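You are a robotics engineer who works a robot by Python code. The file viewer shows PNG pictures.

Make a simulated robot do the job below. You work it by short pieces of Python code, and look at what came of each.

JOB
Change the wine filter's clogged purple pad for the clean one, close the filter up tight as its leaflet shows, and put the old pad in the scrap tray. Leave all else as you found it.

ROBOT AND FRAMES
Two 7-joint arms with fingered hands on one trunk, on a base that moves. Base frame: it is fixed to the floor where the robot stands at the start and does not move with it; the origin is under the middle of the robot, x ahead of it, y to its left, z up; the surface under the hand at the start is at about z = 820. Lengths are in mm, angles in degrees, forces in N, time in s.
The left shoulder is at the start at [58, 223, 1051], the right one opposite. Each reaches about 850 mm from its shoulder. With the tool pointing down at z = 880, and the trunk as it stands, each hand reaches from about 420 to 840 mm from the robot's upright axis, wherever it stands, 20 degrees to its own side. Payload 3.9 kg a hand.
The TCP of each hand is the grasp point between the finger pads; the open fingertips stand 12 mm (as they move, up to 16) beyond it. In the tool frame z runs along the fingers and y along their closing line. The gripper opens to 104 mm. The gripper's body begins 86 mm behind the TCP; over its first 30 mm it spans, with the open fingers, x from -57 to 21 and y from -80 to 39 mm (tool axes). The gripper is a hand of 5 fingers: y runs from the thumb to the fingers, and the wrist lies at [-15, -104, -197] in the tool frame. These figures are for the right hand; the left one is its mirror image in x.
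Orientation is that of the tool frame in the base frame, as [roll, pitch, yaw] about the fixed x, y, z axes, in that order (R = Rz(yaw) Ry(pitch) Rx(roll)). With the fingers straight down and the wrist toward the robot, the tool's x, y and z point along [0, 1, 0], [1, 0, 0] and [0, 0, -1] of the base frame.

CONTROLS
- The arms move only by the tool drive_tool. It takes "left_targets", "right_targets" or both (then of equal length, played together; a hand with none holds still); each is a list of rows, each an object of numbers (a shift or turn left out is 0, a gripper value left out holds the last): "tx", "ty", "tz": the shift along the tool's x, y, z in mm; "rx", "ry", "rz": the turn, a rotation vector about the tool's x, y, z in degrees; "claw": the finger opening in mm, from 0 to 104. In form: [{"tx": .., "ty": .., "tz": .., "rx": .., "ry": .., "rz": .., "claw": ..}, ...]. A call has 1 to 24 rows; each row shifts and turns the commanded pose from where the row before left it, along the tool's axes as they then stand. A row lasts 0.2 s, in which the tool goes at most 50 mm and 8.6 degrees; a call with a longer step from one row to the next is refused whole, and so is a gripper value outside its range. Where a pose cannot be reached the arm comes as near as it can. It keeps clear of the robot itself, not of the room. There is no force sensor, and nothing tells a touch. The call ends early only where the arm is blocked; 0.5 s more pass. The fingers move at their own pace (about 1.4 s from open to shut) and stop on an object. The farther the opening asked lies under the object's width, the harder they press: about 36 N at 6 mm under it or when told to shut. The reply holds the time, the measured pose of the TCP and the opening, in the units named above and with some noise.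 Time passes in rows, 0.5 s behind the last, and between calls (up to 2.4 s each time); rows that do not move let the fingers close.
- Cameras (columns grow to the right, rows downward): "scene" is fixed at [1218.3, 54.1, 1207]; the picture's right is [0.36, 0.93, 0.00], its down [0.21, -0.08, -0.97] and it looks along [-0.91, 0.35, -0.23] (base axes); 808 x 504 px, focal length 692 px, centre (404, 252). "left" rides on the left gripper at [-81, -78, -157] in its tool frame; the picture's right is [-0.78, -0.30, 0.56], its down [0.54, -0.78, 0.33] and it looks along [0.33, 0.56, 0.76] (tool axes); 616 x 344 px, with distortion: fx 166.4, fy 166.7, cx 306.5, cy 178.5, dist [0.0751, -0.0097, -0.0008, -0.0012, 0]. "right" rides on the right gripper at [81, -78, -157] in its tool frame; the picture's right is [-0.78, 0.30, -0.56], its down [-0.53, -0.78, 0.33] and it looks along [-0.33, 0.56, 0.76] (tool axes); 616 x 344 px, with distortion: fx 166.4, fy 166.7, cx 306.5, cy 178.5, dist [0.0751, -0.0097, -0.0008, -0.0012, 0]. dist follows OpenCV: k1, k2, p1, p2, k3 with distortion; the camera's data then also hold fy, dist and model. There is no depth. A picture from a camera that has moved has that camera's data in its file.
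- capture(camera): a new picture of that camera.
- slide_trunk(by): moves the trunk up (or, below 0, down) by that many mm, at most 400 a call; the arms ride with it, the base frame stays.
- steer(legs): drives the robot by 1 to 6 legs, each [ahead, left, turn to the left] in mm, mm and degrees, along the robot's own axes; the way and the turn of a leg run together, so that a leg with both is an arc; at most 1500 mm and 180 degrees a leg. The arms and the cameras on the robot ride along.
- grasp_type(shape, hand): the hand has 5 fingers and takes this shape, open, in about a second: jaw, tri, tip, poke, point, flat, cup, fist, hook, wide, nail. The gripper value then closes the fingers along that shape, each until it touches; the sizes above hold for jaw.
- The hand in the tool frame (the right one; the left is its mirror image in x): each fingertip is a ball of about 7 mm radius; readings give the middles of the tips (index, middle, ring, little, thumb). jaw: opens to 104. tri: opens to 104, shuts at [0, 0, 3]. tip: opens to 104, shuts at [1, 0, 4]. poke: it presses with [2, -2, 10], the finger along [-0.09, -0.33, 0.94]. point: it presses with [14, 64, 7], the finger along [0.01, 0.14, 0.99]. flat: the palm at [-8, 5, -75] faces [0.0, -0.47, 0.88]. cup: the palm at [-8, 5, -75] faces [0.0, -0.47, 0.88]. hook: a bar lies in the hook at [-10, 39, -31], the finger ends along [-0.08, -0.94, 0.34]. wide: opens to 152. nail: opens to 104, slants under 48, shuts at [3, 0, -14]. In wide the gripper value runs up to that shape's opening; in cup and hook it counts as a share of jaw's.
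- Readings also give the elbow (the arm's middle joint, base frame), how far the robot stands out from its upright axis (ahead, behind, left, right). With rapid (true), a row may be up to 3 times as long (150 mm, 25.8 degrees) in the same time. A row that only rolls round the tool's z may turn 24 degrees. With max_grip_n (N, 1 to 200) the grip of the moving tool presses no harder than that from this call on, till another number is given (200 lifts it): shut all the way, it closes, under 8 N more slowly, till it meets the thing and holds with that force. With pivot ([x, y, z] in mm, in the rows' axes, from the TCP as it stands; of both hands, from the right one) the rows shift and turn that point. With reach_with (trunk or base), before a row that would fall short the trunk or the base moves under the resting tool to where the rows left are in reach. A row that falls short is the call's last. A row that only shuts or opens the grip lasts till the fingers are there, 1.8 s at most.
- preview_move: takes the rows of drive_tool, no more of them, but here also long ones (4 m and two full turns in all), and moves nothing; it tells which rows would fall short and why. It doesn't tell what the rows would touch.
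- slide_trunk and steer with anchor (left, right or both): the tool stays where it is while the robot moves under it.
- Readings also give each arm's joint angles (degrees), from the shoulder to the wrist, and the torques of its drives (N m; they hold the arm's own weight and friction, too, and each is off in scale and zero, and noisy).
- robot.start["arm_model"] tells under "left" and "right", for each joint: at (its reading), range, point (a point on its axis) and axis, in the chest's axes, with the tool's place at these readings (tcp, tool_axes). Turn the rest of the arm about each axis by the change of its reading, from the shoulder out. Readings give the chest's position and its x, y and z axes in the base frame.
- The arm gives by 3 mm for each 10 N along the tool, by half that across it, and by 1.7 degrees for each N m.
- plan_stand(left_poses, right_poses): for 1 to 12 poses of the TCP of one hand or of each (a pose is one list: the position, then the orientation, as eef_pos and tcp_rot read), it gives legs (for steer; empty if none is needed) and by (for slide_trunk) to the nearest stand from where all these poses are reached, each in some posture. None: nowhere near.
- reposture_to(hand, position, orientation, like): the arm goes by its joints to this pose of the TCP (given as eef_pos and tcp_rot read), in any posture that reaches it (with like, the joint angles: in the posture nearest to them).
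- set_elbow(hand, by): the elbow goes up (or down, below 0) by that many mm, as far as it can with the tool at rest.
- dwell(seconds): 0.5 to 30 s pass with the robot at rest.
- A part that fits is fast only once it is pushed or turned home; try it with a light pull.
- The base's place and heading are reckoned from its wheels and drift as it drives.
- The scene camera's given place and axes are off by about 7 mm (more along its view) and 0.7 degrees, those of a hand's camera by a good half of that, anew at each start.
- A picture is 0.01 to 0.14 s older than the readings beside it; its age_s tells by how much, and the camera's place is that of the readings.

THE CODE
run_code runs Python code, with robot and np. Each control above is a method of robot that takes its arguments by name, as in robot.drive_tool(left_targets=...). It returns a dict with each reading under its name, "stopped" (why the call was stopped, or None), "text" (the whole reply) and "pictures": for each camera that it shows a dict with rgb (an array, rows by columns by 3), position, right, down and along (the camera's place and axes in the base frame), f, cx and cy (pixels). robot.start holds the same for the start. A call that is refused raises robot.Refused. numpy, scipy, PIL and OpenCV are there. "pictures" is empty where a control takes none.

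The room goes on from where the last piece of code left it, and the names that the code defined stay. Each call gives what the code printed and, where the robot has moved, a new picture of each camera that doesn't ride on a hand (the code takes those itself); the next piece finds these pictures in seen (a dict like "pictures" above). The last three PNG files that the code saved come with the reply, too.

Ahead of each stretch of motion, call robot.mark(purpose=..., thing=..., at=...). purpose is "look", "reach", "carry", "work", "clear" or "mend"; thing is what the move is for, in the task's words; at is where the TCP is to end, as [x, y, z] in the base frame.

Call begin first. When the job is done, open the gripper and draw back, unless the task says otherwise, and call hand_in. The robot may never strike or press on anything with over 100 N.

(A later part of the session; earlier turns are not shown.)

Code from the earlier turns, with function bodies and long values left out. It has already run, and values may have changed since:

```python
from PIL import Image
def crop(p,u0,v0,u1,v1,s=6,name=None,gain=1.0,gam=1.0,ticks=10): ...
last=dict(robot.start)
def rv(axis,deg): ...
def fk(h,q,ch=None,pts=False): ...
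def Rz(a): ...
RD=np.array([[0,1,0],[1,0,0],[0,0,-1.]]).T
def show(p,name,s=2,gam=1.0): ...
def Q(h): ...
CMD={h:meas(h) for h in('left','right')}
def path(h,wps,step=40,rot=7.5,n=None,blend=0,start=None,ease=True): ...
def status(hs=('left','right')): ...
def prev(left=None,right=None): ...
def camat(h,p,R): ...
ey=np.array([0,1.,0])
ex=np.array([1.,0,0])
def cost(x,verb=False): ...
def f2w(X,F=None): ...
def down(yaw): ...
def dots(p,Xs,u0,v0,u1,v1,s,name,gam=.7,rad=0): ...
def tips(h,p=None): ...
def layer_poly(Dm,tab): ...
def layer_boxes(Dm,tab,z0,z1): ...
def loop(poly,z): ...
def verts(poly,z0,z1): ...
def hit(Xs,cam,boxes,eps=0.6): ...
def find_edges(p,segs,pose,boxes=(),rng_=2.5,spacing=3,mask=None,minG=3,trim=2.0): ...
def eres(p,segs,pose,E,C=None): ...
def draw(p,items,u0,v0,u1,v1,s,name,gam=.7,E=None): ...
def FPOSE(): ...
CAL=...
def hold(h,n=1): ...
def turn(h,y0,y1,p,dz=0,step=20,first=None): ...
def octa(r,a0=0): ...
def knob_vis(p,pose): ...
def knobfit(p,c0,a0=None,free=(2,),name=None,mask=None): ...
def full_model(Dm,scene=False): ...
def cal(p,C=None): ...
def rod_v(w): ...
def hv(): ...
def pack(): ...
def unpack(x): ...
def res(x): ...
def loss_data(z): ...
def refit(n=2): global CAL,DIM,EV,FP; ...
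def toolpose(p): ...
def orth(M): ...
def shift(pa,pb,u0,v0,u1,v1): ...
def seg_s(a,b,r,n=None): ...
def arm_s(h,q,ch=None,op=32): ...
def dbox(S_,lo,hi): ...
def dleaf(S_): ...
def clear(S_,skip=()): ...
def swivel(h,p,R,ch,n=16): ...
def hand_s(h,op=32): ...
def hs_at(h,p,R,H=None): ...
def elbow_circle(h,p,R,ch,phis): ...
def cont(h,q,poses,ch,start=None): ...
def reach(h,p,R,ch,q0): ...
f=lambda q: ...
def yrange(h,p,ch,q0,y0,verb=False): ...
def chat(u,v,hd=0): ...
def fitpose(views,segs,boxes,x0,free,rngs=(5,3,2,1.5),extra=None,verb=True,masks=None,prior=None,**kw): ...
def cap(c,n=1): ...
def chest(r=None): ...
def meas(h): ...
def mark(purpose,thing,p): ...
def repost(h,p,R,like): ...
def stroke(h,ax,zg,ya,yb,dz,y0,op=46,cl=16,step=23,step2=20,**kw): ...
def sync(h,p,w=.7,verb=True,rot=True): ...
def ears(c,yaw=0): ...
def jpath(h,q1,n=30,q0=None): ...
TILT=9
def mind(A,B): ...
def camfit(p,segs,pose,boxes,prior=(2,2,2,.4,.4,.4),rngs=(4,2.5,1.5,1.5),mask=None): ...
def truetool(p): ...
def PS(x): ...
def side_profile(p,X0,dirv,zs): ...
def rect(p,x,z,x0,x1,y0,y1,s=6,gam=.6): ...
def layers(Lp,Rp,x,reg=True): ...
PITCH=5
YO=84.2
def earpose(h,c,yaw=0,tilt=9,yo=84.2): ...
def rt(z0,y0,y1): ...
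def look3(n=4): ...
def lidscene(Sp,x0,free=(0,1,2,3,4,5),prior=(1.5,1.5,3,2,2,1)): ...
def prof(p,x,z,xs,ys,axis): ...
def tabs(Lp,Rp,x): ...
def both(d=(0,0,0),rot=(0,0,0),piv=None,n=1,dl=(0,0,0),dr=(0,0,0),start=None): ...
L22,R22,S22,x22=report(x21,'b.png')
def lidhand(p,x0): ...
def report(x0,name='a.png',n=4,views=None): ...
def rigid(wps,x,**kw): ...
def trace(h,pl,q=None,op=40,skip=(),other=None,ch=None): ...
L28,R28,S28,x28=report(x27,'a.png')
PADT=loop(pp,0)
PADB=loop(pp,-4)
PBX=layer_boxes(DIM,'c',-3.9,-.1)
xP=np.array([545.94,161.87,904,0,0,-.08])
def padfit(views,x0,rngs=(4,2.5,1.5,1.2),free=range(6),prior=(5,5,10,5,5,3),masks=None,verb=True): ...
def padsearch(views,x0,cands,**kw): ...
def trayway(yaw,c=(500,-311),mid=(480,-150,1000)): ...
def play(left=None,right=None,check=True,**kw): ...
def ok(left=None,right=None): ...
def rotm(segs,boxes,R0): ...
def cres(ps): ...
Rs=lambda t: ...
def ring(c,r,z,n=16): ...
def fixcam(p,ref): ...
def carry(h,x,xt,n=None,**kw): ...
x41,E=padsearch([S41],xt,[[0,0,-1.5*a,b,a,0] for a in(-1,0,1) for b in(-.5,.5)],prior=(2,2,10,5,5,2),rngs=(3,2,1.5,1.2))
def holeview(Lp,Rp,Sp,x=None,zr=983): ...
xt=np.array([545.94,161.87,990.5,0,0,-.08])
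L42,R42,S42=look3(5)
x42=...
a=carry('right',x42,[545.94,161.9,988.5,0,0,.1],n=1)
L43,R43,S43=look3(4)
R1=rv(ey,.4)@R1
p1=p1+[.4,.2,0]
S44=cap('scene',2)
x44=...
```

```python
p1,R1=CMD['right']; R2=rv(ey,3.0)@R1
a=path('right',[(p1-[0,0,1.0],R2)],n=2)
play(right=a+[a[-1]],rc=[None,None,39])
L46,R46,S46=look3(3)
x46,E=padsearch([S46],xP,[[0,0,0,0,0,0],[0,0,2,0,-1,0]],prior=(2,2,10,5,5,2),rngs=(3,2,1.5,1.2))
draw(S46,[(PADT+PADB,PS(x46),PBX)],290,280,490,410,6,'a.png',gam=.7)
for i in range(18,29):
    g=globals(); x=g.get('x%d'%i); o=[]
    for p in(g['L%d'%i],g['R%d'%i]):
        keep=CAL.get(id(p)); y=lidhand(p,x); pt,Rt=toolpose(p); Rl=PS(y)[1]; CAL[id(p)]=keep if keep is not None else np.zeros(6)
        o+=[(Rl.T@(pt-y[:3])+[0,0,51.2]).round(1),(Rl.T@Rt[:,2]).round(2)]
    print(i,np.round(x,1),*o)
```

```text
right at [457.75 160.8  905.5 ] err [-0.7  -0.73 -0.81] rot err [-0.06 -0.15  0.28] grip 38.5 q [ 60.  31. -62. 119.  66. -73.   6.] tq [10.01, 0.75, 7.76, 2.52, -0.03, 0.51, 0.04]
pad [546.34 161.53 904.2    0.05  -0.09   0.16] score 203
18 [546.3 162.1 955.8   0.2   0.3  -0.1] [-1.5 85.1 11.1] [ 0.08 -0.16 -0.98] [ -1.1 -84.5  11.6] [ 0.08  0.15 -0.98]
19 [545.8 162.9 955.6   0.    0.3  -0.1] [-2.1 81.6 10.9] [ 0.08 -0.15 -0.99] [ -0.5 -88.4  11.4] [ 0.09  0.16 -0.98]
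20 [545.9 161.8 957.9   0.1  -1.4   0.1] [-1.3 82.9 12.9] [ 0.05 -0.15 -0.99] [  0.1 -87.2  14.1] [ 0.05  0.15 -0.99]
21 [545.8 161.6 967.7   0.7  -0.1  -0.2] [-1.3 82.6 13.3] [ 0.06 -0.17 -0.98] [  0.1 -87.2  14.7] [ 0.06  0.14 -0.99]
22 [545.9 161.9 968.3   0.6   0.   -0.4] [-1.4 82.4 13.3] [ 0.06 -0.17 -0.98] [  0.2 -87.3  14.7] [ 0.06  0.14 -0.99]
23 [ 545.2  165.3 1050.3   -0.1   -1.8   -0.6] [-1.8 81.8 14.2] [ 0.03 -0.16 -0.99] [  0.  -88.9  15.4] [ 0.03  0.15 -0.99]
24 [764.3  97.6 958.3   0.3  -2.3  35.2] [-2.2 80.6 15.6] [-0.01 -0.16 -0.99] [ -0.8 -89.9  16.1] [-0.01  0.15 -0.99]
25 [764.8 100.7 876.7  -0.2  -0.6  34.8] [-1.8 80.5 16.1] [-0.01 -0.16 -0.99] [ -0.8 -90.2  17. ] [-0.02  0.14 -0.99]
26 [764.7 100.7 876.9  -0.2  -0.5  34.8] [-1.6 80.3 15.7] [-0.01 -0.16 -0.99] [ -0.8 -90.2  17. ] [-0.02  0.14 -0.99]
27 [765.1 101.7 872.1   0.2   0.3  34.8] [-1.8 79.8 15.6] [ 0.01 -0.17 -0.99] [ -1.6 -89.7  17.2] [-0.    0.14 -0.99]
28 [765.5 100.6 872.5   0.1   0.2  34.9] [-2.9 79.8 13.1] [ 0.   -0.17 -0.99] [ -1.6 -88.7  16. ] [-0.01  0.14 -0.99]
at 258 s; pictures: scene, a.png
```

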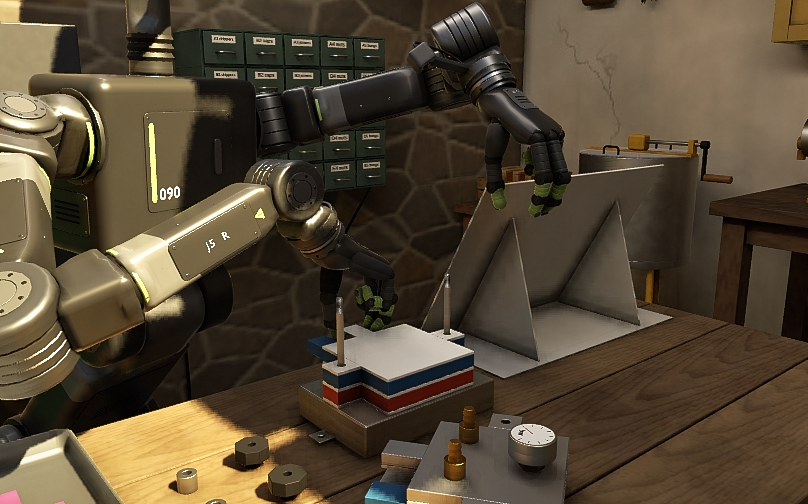

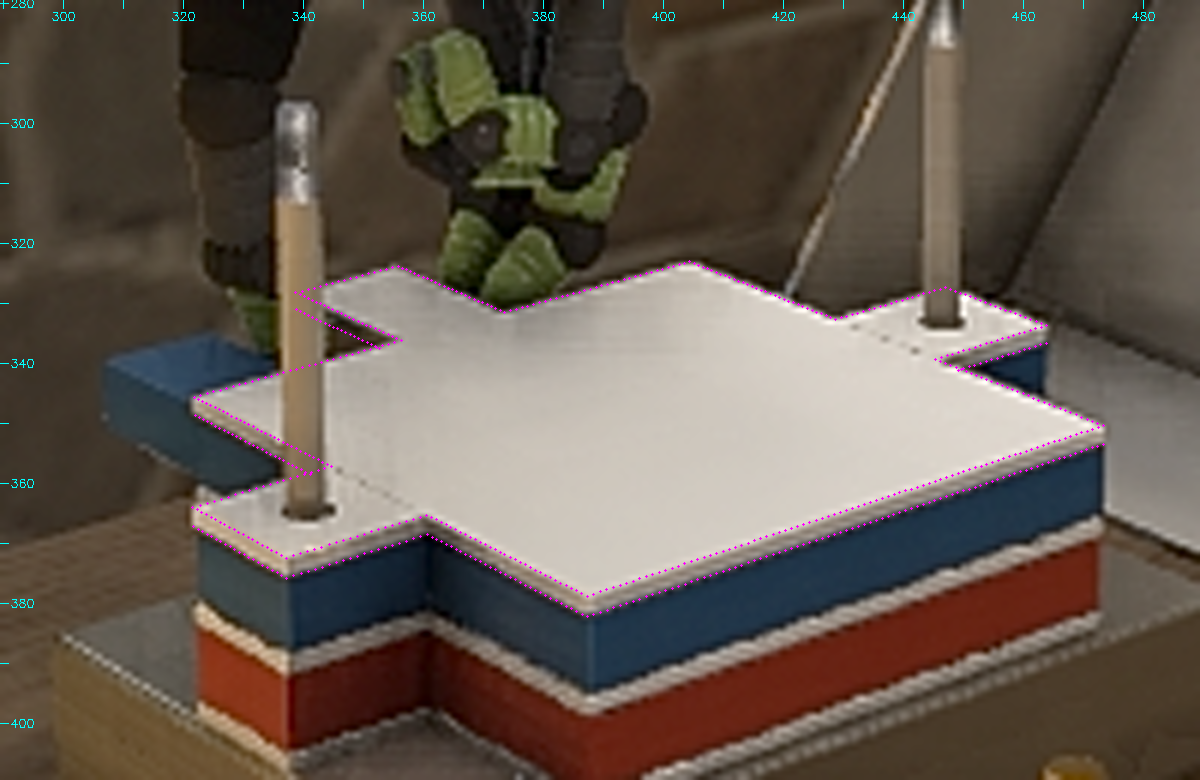

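```python
import io,contextlib
for i in range(18,29):
    g=globals(); b=io.StringIO()
    with contextlib.redirect_stdout(b): report(g['x%d'%i],'a.png',views=(g['L%d'%i],g['R%d'%i],g['S%d'%i]))
    print(i,b.getvalue().split('\n')[2])
S47=cap('scene',8)
crop(S47,355,430,475,504,11,'a.png',gam=.7)
crop(L28,320,215,616,344,4,'b.png',gam=.7); crop(R28,0,165,296,344,4,'c.png',gam=.7);
```

```text
18 {'red_u': [-107.1, -107.3], 'blue_u': [-106.7, -106.3], 'red_v': [64.3, 64.4], 'blue_v': [-64.3, -64.0]}
19 {'red_u': [-106.1, -106.2], 'blue_u': [-106.4, -106.1], 'red_v': [63.0, 62.3], 'blue_v': [-64.3, -64.1]}
20 {'red_u': [-106.6, -106.7], 'blue_u': [-106.6, -106.3], 'red_v': [63.9, 63.9], 'blue_v': [-64.4, -63.9]}
21 {'red_u': [-106.6, -106.6], 'blue_u': [-106.6, -106.4], 'red_v': [63.9, 63.8], 'blue_v': [-64.4, -63.9]}
22 {'red_u': [-106.7, -106.6], 'blue_u': [-106.6, -106.4], 'red_v': [63.9, 63.8], 'blue_v': [-64.4, -63.9]}
23 {'red_u': [-107.4, -107.4], 'blue_u': [-106.4, -106.4], 'red_v': [63.3, 63.1], 'blue_v': [-63.9, -63.9]}
24 {'red_u': [-108.8, -108.1], 'blue_u': [-106.3, -106.2], 'red_v': [62.6, 62.1], 'blue_v': [-63.3, -63.1]}
25 {'red_u': [-108.2, -108.0], 'blue_u': [-106.1, -106.2], 'red_v': [62.2, 61.9], 'blue_v': [-63.9, -63.9]}
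26 {'red_u': [-107.9, -108.0], 'blue_u': [-105.8, -106.2], 'red_v': [61.8, 61.9], 'blue_v': [-63.8, -63.9]}
27 {'red_u': [-108.1, -108.3], 'blue_u': [-105.8, -106.2], 'red_v': [61.9, 62.1], 'blue_v': [-63.8, -63.7]}
28 {'red_u': [-108.1, -108.3], 'blue_u': [-105.7, -106.3], 'red_v': [61.8, 62.2], 'blue_v': [-63.8, -63.6]}
at 258 s; pictures: a.png, b.png, c.png
```

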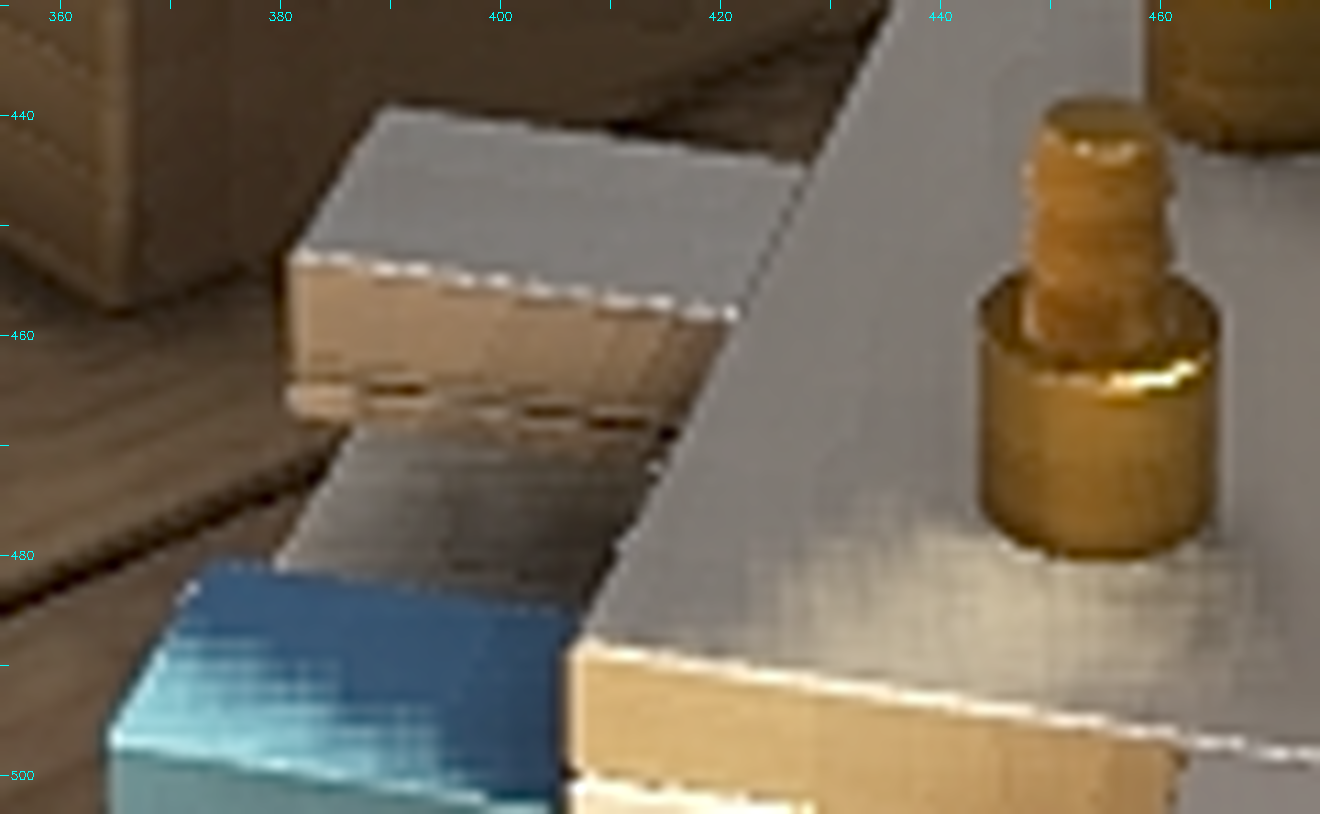

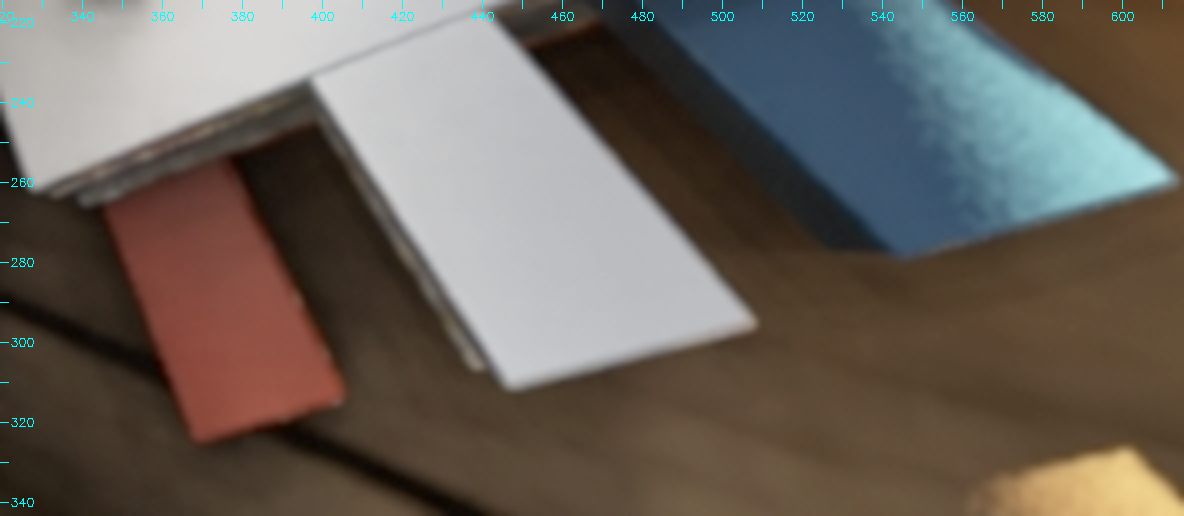

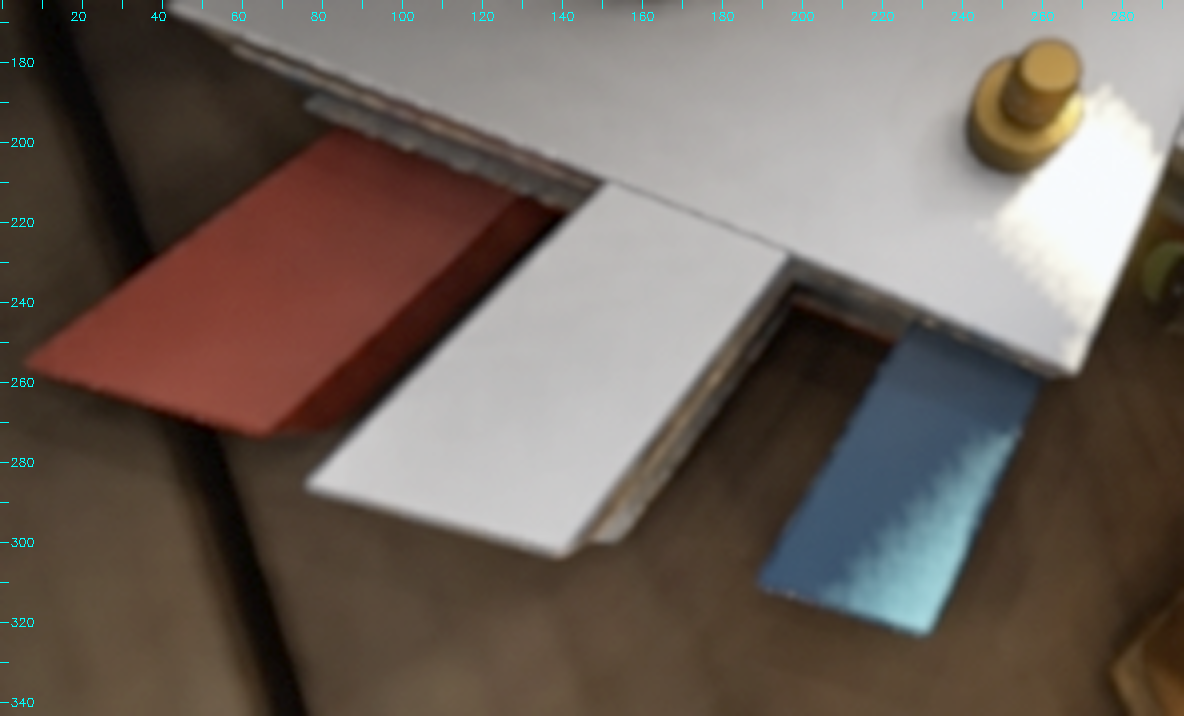

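```python
def shear(Lp,Rp,x):
    A=np.arange; V=(Lp,Rp)
    o=dict(p4_left=[prof(p,x,-35.4,A(-72,-63,.1),A(42,60,1.),0) for p in V],p4_right=[prof(p,x,-35.4,A(-72,-63,.1),A(-34,-20,1.),0) for p in V],
       red_end_in=[prof(p,x,-35.5,A(-111,-101,.1),A(38,48,1.),0) for p in V],red_end_out=[prof(p,x,-35.5,A(-111,-101,.1),A(50,60,1.),0) for p in V],
       red_v_tip=[prof(p,x,-35.5,A(-103,-92,1.),A(58,68,.1),1) for p in V],red_v_root=[prof(p,x,-35.5,A(-84,-73,1.),A(58,68,.1),1) for p in V],
       p4_v=[prof(Lp,x,-35.4,A(-103,-85,1.),A(8,19,.1),1),prof(Rp,x,-35.4,A(-103,-85,1.),A(-20,-10,.1),1)])
    print(o)
for i in(21,22,25,28):
    g=globals(); print(i); shear(g['L%d'%i],g['R%d'%i],g['x%d'%i])
ims=[np.hstack([rect(p,x,-35.4,-115,-55,-75,75,4) for p in(Lp,Rp)]) for Lp,Rp,x in((L22,R22,x22),(L28,R28,x28))]
Image.fromarray(np.vstack(ims)).save('a.png')
print(CMD['left'][0],f(Q('left')),f(Q('right')),PITCH,TILT,YO)
```

```text
21
{'p4_left': [-64.9, -66.0], 'p4_right': [-68.9, -64.9], 'red_end_in': [-106.2, -106.1], 'red_end_out': [-106.4, -106.4], 'red_v_tip': [64.3, 64.5], 'red_v_root': [64.6, 64.5], 'p4_v': [9.7, -13.7]}
22
{'p4_left': [-65.1, -63.5], 'p4_right': [-64.8, -65.0], 'red_end_in': [-106.4, -106.3], 'red_end_out': [-106.6, -106.5], 'red_v_tip': [63.9, 64.0], 'red_v_root': [64.3, 64.1], 'p4_v': [9.5, -14.0]}
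25
{'p4_left': [-68.3, -68.3], 'p4_right': [-63.6, -63.7], 'red_end_in': [-108.2, -108.2], 'red_end_out': [-108.2, -107.9], 'red_v_tip': [62.2, 61.9], 'red_v_root': [62.1, 61.9], 'p4_v': [10.8, -14.6]}
28
{'p4_left': [-64.2, -68.6], 'p4_right': [-69.7, -69.8], 'red_end_in': [-108.2, -108.4], 'red_end_out': [-108.0, -108.2], 'red_v_tip': [61.8, 62.2], 'red_v_root': [61.7, 62.1], 'p4_v': [10.3, -14.1]}
[ 610.  300. 1075.] [109, 33, -90, 94, 76, -73, 51] [60, 31, -62, 119, 66, -73, 6] 5 9 84.2
at 258 s; pictures: a.png
```

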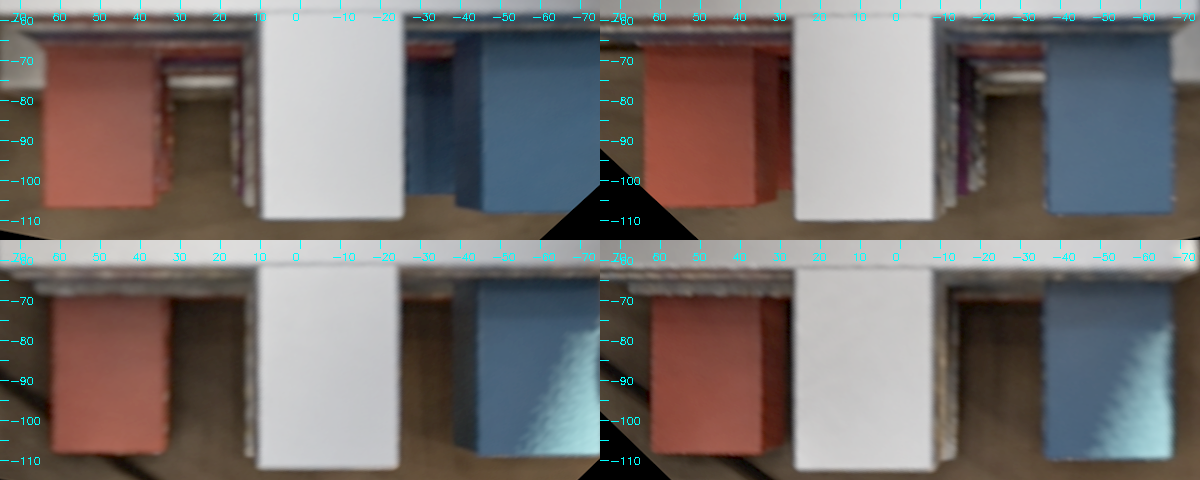

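```python
xK=np.array([765.3,101.0,871.6,0,0,34.86]); KY=34.86; Rk=Rz(KY)
def earp(h,zt,pitch,c=None,yo=84.2,yaw=None,tilt=9):
    """TCP pose at the ear, TCP zt above the table; c = pack centre (u,v)"""
    yaw=KY if yaw is None else yaw; s=1 if h=='left' else -1; Rr=Rz(yaw); c=cK if c is None else c
    return np.r_[c[:2],820.2+zt]+Rr@[0,s*yo,0],Rr@rv(ey,-pitch)@rv(ex,-s*tilt)@RD
cK=xK[:3]+Rk@[-1.2,-1.0,0]
EL=earp('left',22,3.5); ER=earp('right',22,3.5)
upv=lambda E,d:(E[0]-E[1][:,2]*d,E[1])
pR,RR=CMD['right']; pL,RL=CMD['left']
PR=path('right',[(pR+[0,0,95],RR),((500,140,1040),down(82)),((740,30,1010),rv(ex,5)@down(45)),upv(ER,95),upv(ER,52)],blend=30,step=40)
PL=path('left',[((700,215,1020),Rz(-8)@EL[1]),upv(EL,95),upv(EL,52)],blend=30,step=25)
PL=hold('left',len(PR)-len(PL))+PL
dr,qr_=trace('right',PR+[ER],skip=('stack','pack','clean')); dl,ql=trace('left',PL+[EL],skip=('pack','clean')); print(dr,f(qr_[-1]),'\n',dl,f(ql[-1]),len(PR))
print([round(mind(arm_s('left',a,None,42)[0],arm_s('right',b,None,42)[0])) for a,b in zip(ql,qr_)])
print([round(clear(arm_s('right',b,None,42)[0])['rodR']) for b in qr_])
print(fk('right',qr_[-1],None,True)[2][3])
```

```text
{'rodR': 37, 'rodL': 56, 'rack': 35, 'tray': 106, 'parts': 132, 'leaf': 113, 'ikerr': 0} [62, 31, -50, 60, 64, -54, 2] 
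 {'rodR': 40, 'rodL': 37, 'stack': 30, 'rack': 187, 'tray': 278, 'parts': 154, 'leaf': 46, 'ikerr': 0} [86, -1, -104, 63, 47, -65, 99] 15
[136, 118, 103, 85, 77, 74, 68, 70, 70, 56, 42, 32, 33, 33, 27, 11]
[62, 76, 81, 66, 47, 37, 47, 75, 108, 143, 172, 182, 183, 173, 162, 140]
[ 490.02 -238.58 1014.56]
at 258 s; pictures: none, as the robot has not moved
```

```python
if ok(left=PL,right=PR):
    mark('clear','clean pad',PR[2][0]); play(right=PR[:2],quiet=True)
    mark('reach','upper plates, pads and lid',ER[0]); play(left=PL[2:],right=PR[2:],rc=[44])
    L48,R48,S48,x48=report(xK,'a.png'); print(x48)
    show(L48,'b.png',2,.7); show(R48,'c.png',2,.7)
```

```text
left at [711.87 174.39 893.9 ] err [2.33 0.92 0.44] rot err [ 0.15  0.28 -0.13] grip 42.6 q [  91.    3. -101.   69.   50.  -70.   98.] tq [19.23, -0.03, 6.8, -1.4, -0.59, 0.06, 0.04]
right at [814.62  24.23 892.5 ] err [-0.47  2.3  -0.96] rot err [0.07 0.1  0.29] grip 43.1 q [ 66.  34. -49.  64.  65. -60.   4.] tq [14.25, 2.52, 7.52, 4.16, -0.08, 0.52, 0.1]
left  [763.9  102.22 871.61   0.01   0.09  35.  ] 
right [764.65 101.65 872.94   0.14  -0.05  34.81]
{'red_u': [-108.7, -108.6], 'blue_u': [-106.6, -106.4], 'red_v': [62.5, 62.3], 'blue_v': [-66.0, -64.1]}
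[[ 25.08  82.24  71.78]
 [ 24.25  98.19  69.48]
 [-33.63  91.1   67.19]
 [ 27.06 -80.74  70.85]
 [ 26.74 -98.57  67.67]
 [-31.99 -90.46  67.31]]
[764.27 101.93 872.28   0.08   0.02  34.9 ]
at 263 s; pictures: scene, a.png, b.png, c.png
```

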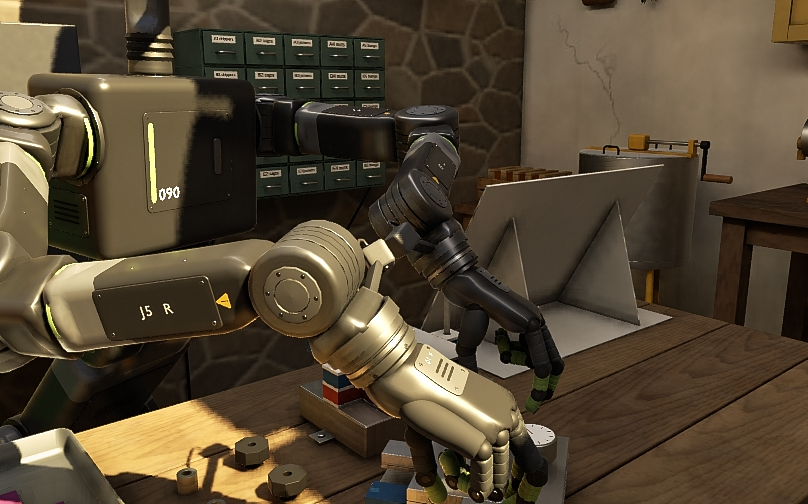

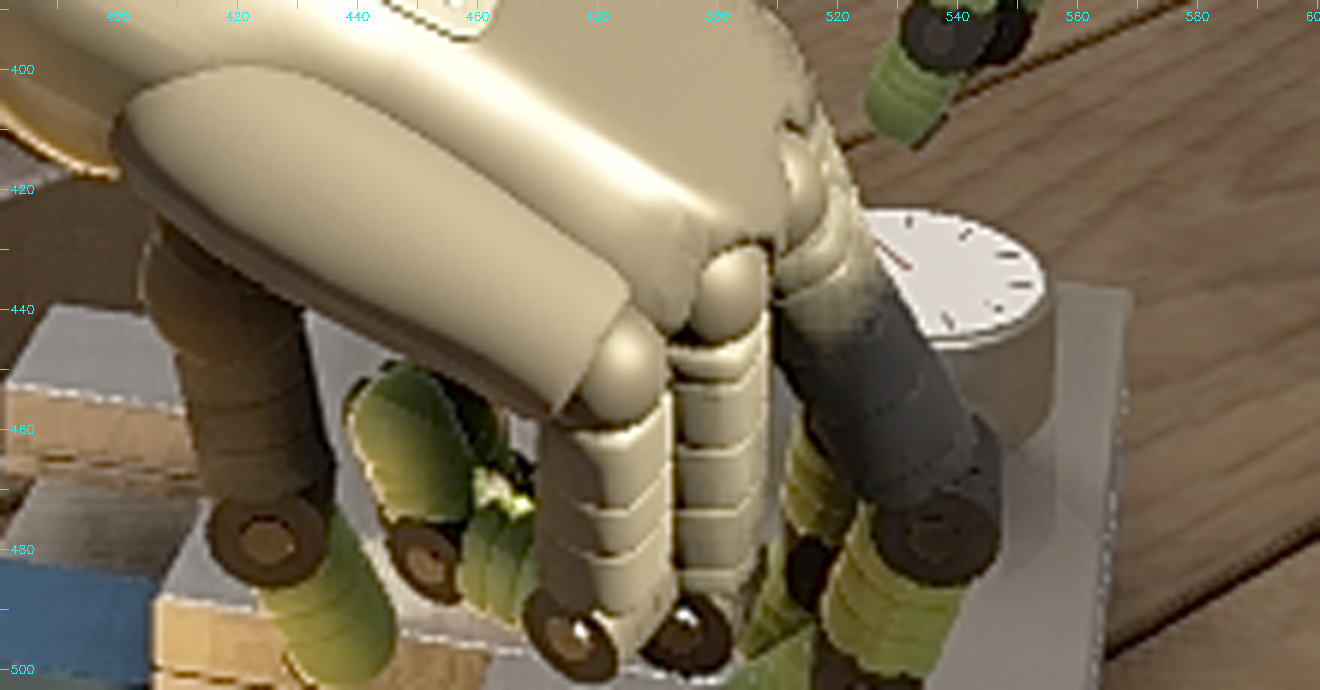

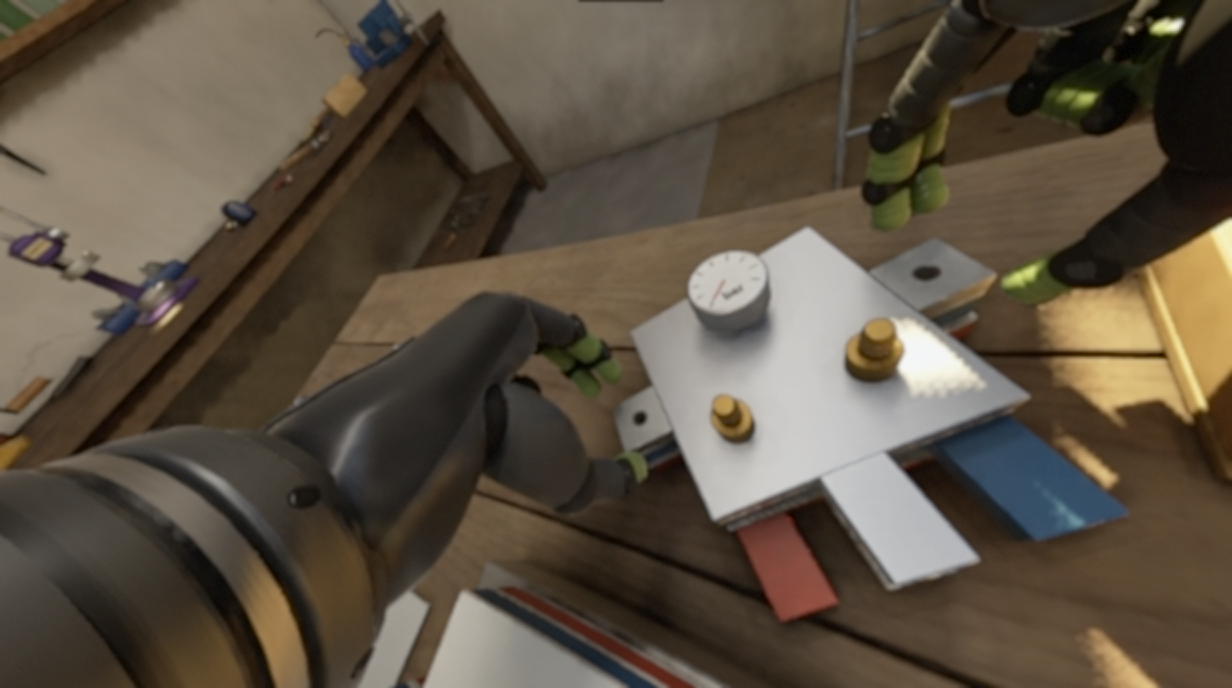

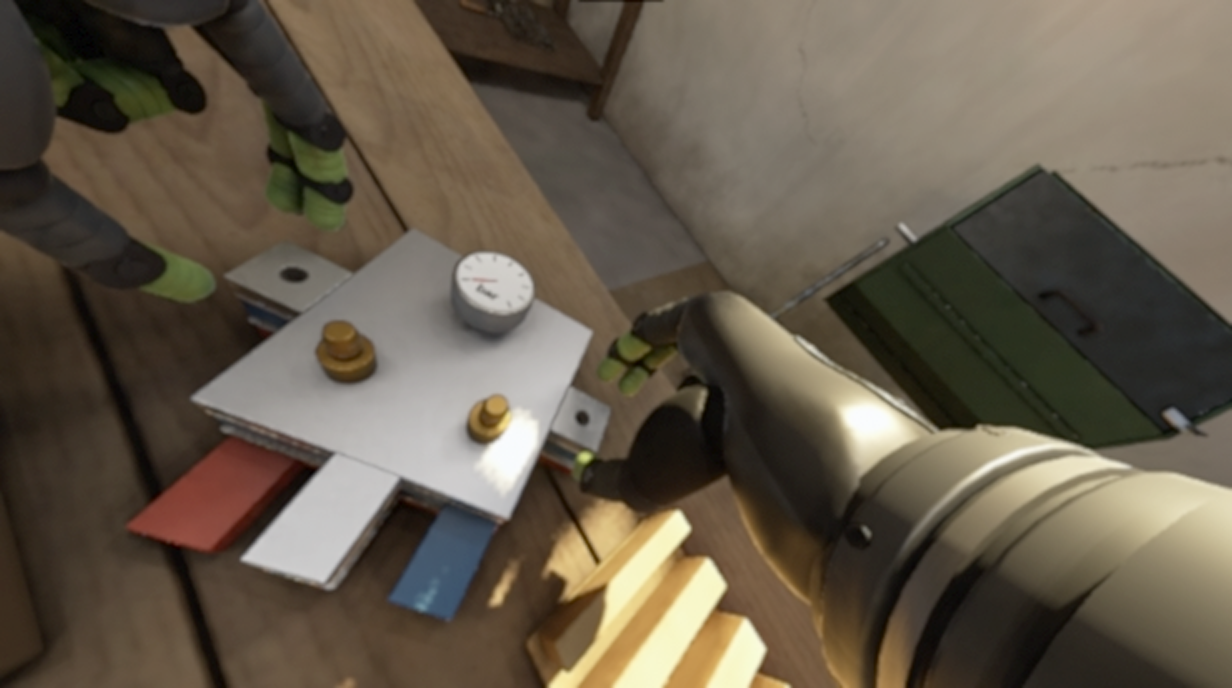

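```python
def rel(p,x0):
    y=lidhand(p,x0); pt,Rt=toolpose(p); Rl=PS(y)[1]; return Rl.T@(pt-y[:3]),Rl.T@Rt,y
def resync(views,x,xn,w=1.):
    o,R=PS(xn)
    for p in views:
        h=p['cam']; t,Rr,y=rel(p,x); tr=o+R@t; print(h,'true-cmd (pack axes)',R.T@(tr-CMD[h][0]),'meas-cmd',R.T@(meas(h)[0]-CMD[h][0]),'rel',t+[0,0,51.3]); CMD[h]=(CMD[h][0]+w*(tr-CMD[h][0]),CMD[h][1])
resync((L48,R48),x48,xK)
play(left=path('left',[upv(EL,30),EL],n=5),right=path('right',[upv(ER,30),ER],n=5))
L49,R49,S49,x49=report(xK,'a.png'); print(x49)
resync((L49,R49),x49,xK,0)
crop(L49,400,40,560,180,7,'b.png',gam=.6); crop(R49,56,40,216,180,7,'c.png',gam=.6);
```

```text
left true-cmd (pack axes) [ 0.73 -0.4  -0.15] meas-cmd [ 2.44 -0.58  0.44] rel [-3.61 90.93 73.01]
right true-cmd (pack axes) [ 1.71  2.84 -0.94] meas-cmd [ 0.93  2.15 -0.96] rel [ -2.63 -90.49  72.22]
left at [717.61 168.17 843.5 ] err [ 0.85 -0.41  1.3 ] rot err [ 0.07  0.22 -0.13] grip 42.6 q [  87.   -0. -104.   64.   47.  -66.   99.] tq [18.1, -2.09, 6.69, -1.17, -0.49, 0.1, 0.01]
right at [813.13  27.05 844.1 ] err [ 0.11 -3.36  1.9 ] rot err [ 0.05 -0.04  0.38] grip 43.1 q [ 62.  32. -49.  62.  64. -55.   2.] tq [13.33, 3.77, 7.47, 4.07, 0.12, 0.62, 0.06]
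left  [764.18 103.24 871.13  -0.15  -0.1   34.96] 
right [764.69  99.27 871.84   0.08   0.06  34.96]
{'red_u': [-108.8, -108.4], 'blue_u': [-106.4, -106.3], 'red_v': [62.7, 62.2], 'blue_v': [-64.3, -60.7]}
[[ 26.14  74.15  21.55]
 [ 25.33  90.1   19.28]
 [-32.57  83.07  17.06]
 [ 27.67 -76.26  22.3 ]
 [ 27.32 -94.09  19.16]
 [-31.39 -85.9   18.8 ]]
[764.44 101.26 871.48  -0.04  -0.02  34.96]
left true-cmd (pack axes) [-1.35 -0.33  0.96] meas-cmd [ 0.46 -0.82  1.3 ] rel [-2.55 82.87 22.86]
right true-cmd (pack axes) [-0.83 -0.76  1.77] meas-cmd [-1.83 -2.82  1.9 ] rel [ -2.03 -85.96  23.67]
at 264 s; pictures: scene, a.png, b.png, c.png
```

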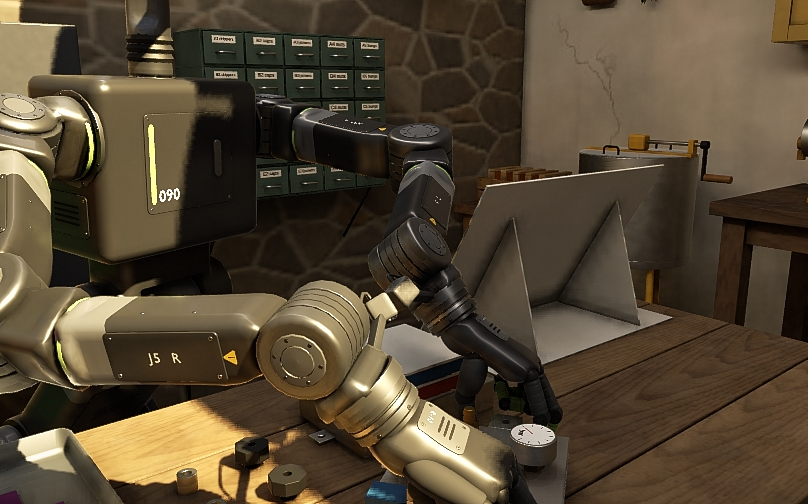

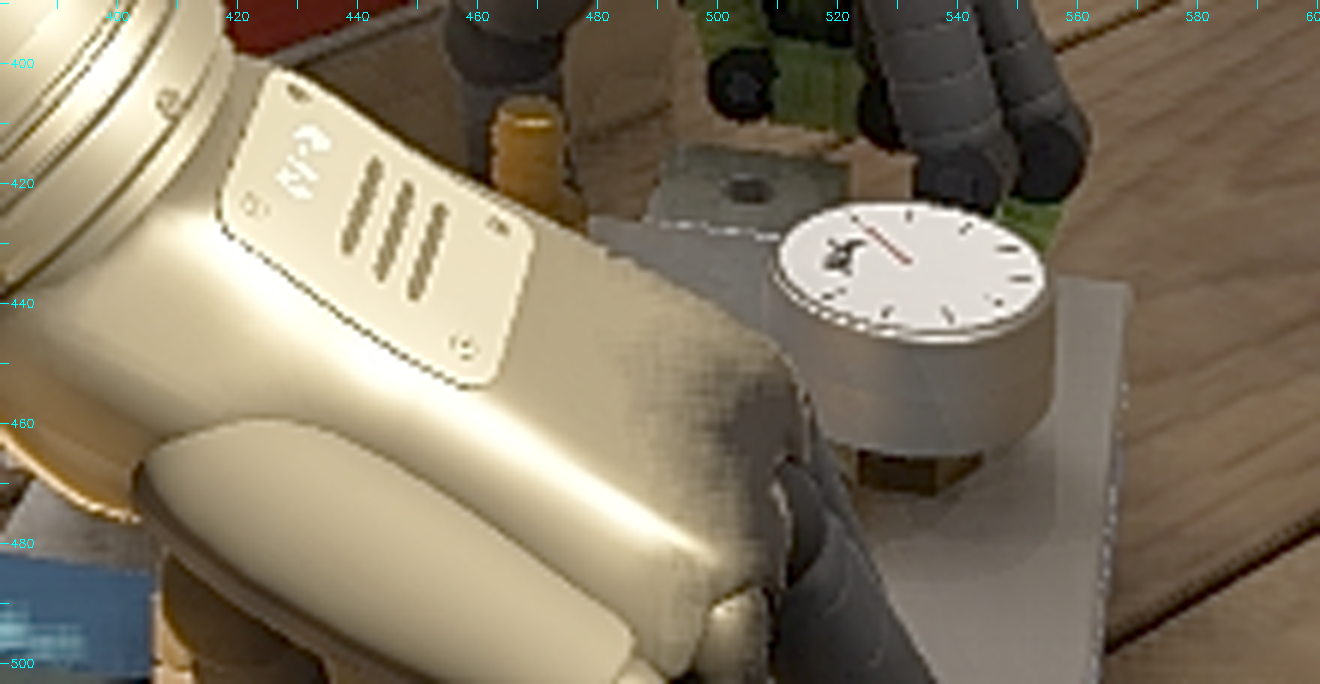

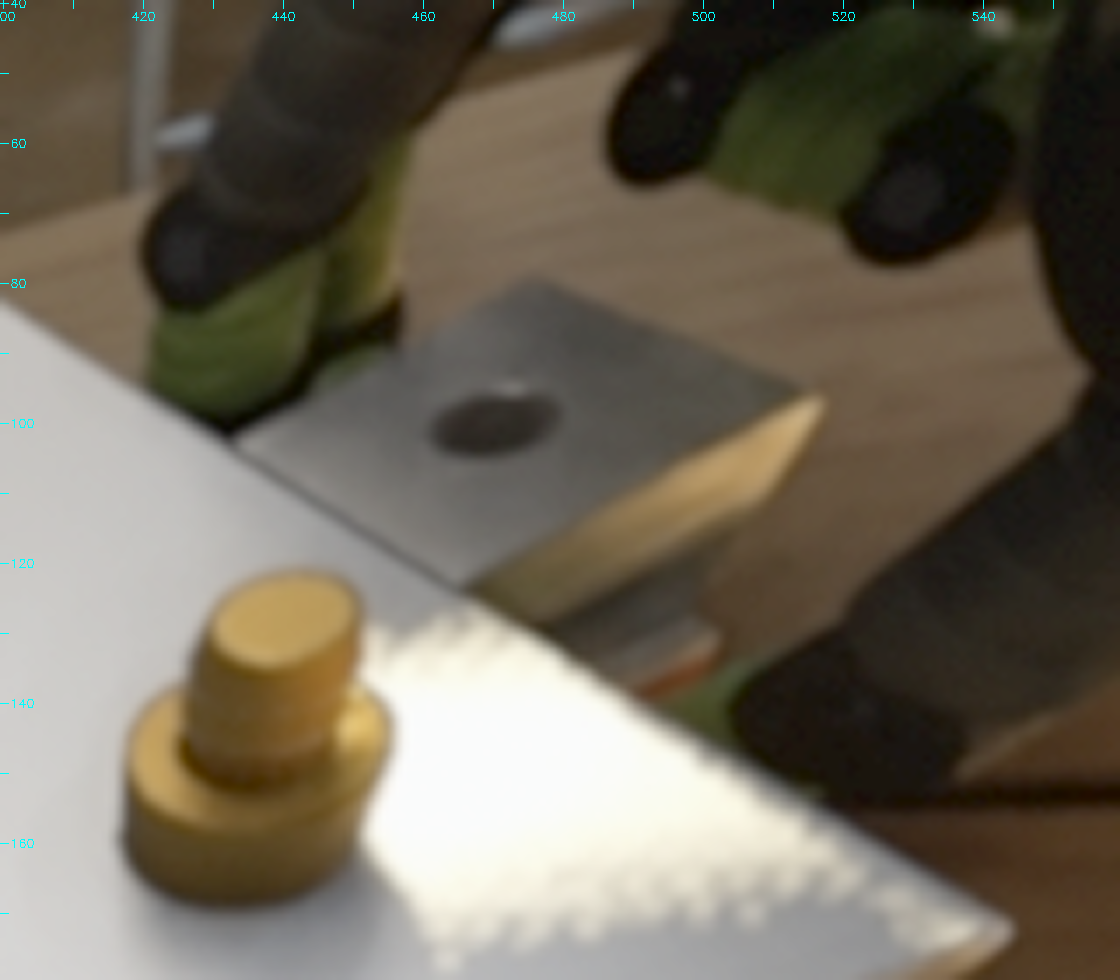

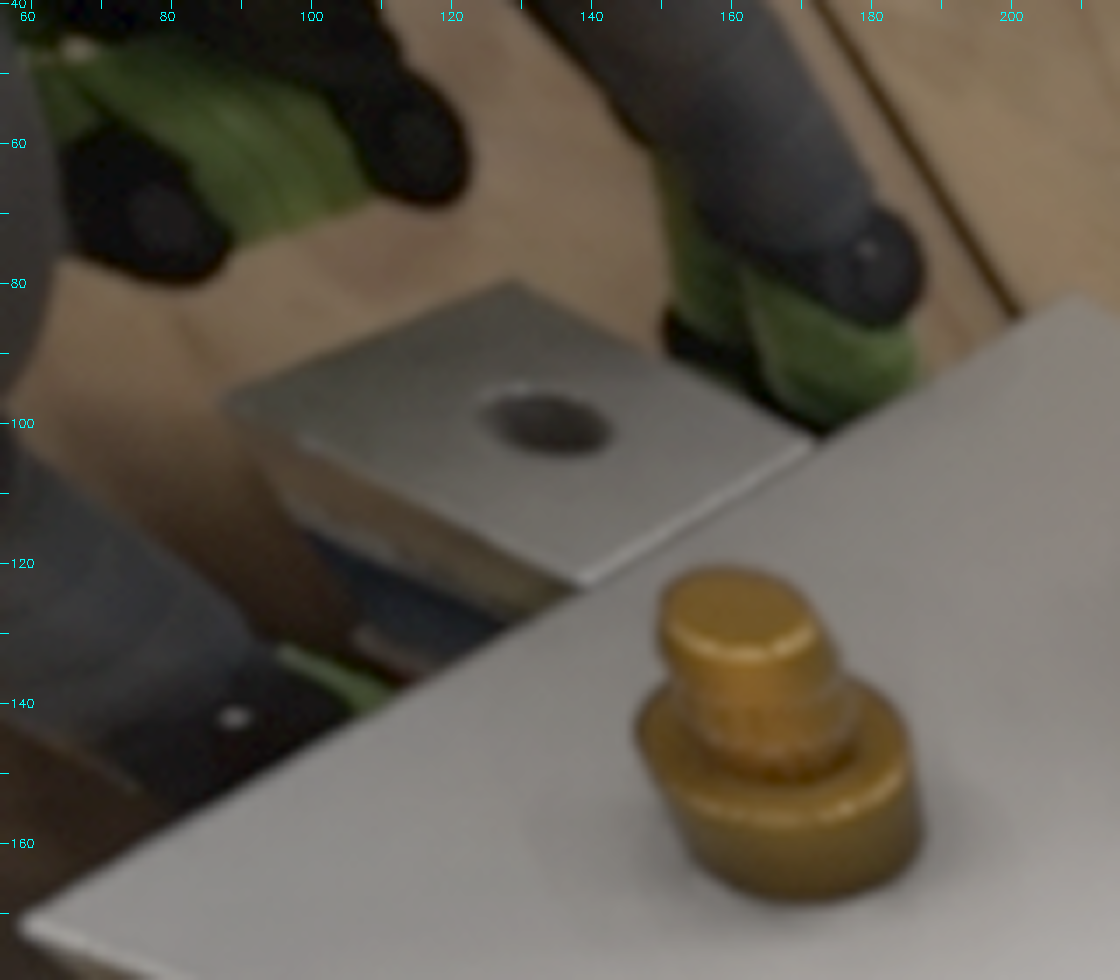

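```python
play(left=[(EL[0]+Rk@[.6,0,0],EL[1])]*2,right=[(ER[0]+Rk@[.3,1.0,-.7],ER[1])]*2,lc=[None,16],rc=[None,16],max_grip_n=16)
L50,R50,S50,x50=report(xK,'a.png'); print(x50); shear(L50,R50,x50)
ims=[np.hstack([rect(p,x,-35.4,-115,-55,-75,75,4) for p in(Lp,Rp)]) for Lp,Rp,x in((L49,R49,x49),(L50,R50,x50))]
Image.fromarray(np.vstack(ims)).save('a.png')
Image.fromarray(np.hstack([crop(L50,400,60,560,180,4,None,gam=.6),crop(R50,56,60,216,180,4,None,gam=.6)])).save('b.png')
print(last['left_fingertips'],last['right_fingertips'])
```

```text
left at [716.47 168.87 844.1 ] err [-0.78 -0.06  1.9 ] rot err [ 0.04  0.08 -0.21] grip 26.2 q [  87.   -0. -104.   63.   47.  -66.   99.] tq [17.22, -0.67, 5.51, -1.61, -0.24, -0.19, -0.04]
right at [813.72  30.11 847.9 ] err [ 1.03 -1.28  6.4 ] rot err [ 0.32 -0.08  0.15] grip 28.7 q [ 62.  32. -49.  61.  64. -55.   2.] tq [10.43, 2.79, 4.48, 2.41, -0.1, 0.22, -0.04]
left  [764.83 103.25 871.41  -0.16   0.02  36.  ] 
right [765.73 102.38 872.72   0.15  -0.04  36.06]
{'red_u': [-108.2, -107.9], 'blue_u': [-107.7, -107.6], 'red_v': [62.2, 61.7], 'blue_v': [-64.3, -64.1]}
[[ 14.46  73.13  23.4 ]
 [ 17.63  88.34  19.62]
 [-22.3   81.02  21.06]
 [ 17.63 -78.8   25.91]
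 [ 18.08 -95.43  24.14]
 [-22.34 -83.99  24.35]]
[765.28 102.81 872.06  -0.    -0.01  36.03]
{'p4_left': [-63.7, -63.7], 'p4_right': [-63.6, -63.7], 'red_end_in': [-108.2, -108.0], 'red_end_out': [-108.3, -107.8], 'red_v_tip': [62.4, 61.8], 'red_v_root': [62.0, 61.6], 'p4_v': [10.2, -15.6]}
[[-7.9, 16.6, 2.5], [7.8, 19.2, 4.1], [24.7, -7.4, -61.5], [38.0, -7.3, -67.1], [-0.9, -20.4, 1.6]] [[7.5, 20.7, 3.8], [-9.2, 21.3, 3.0], [-24.7, -6.6, -61.1], [-37.6, -5.5, -67.0], [1.9, -19.2, 1.9]]
at 266 s; pictures: scene, a.png, b.png
```

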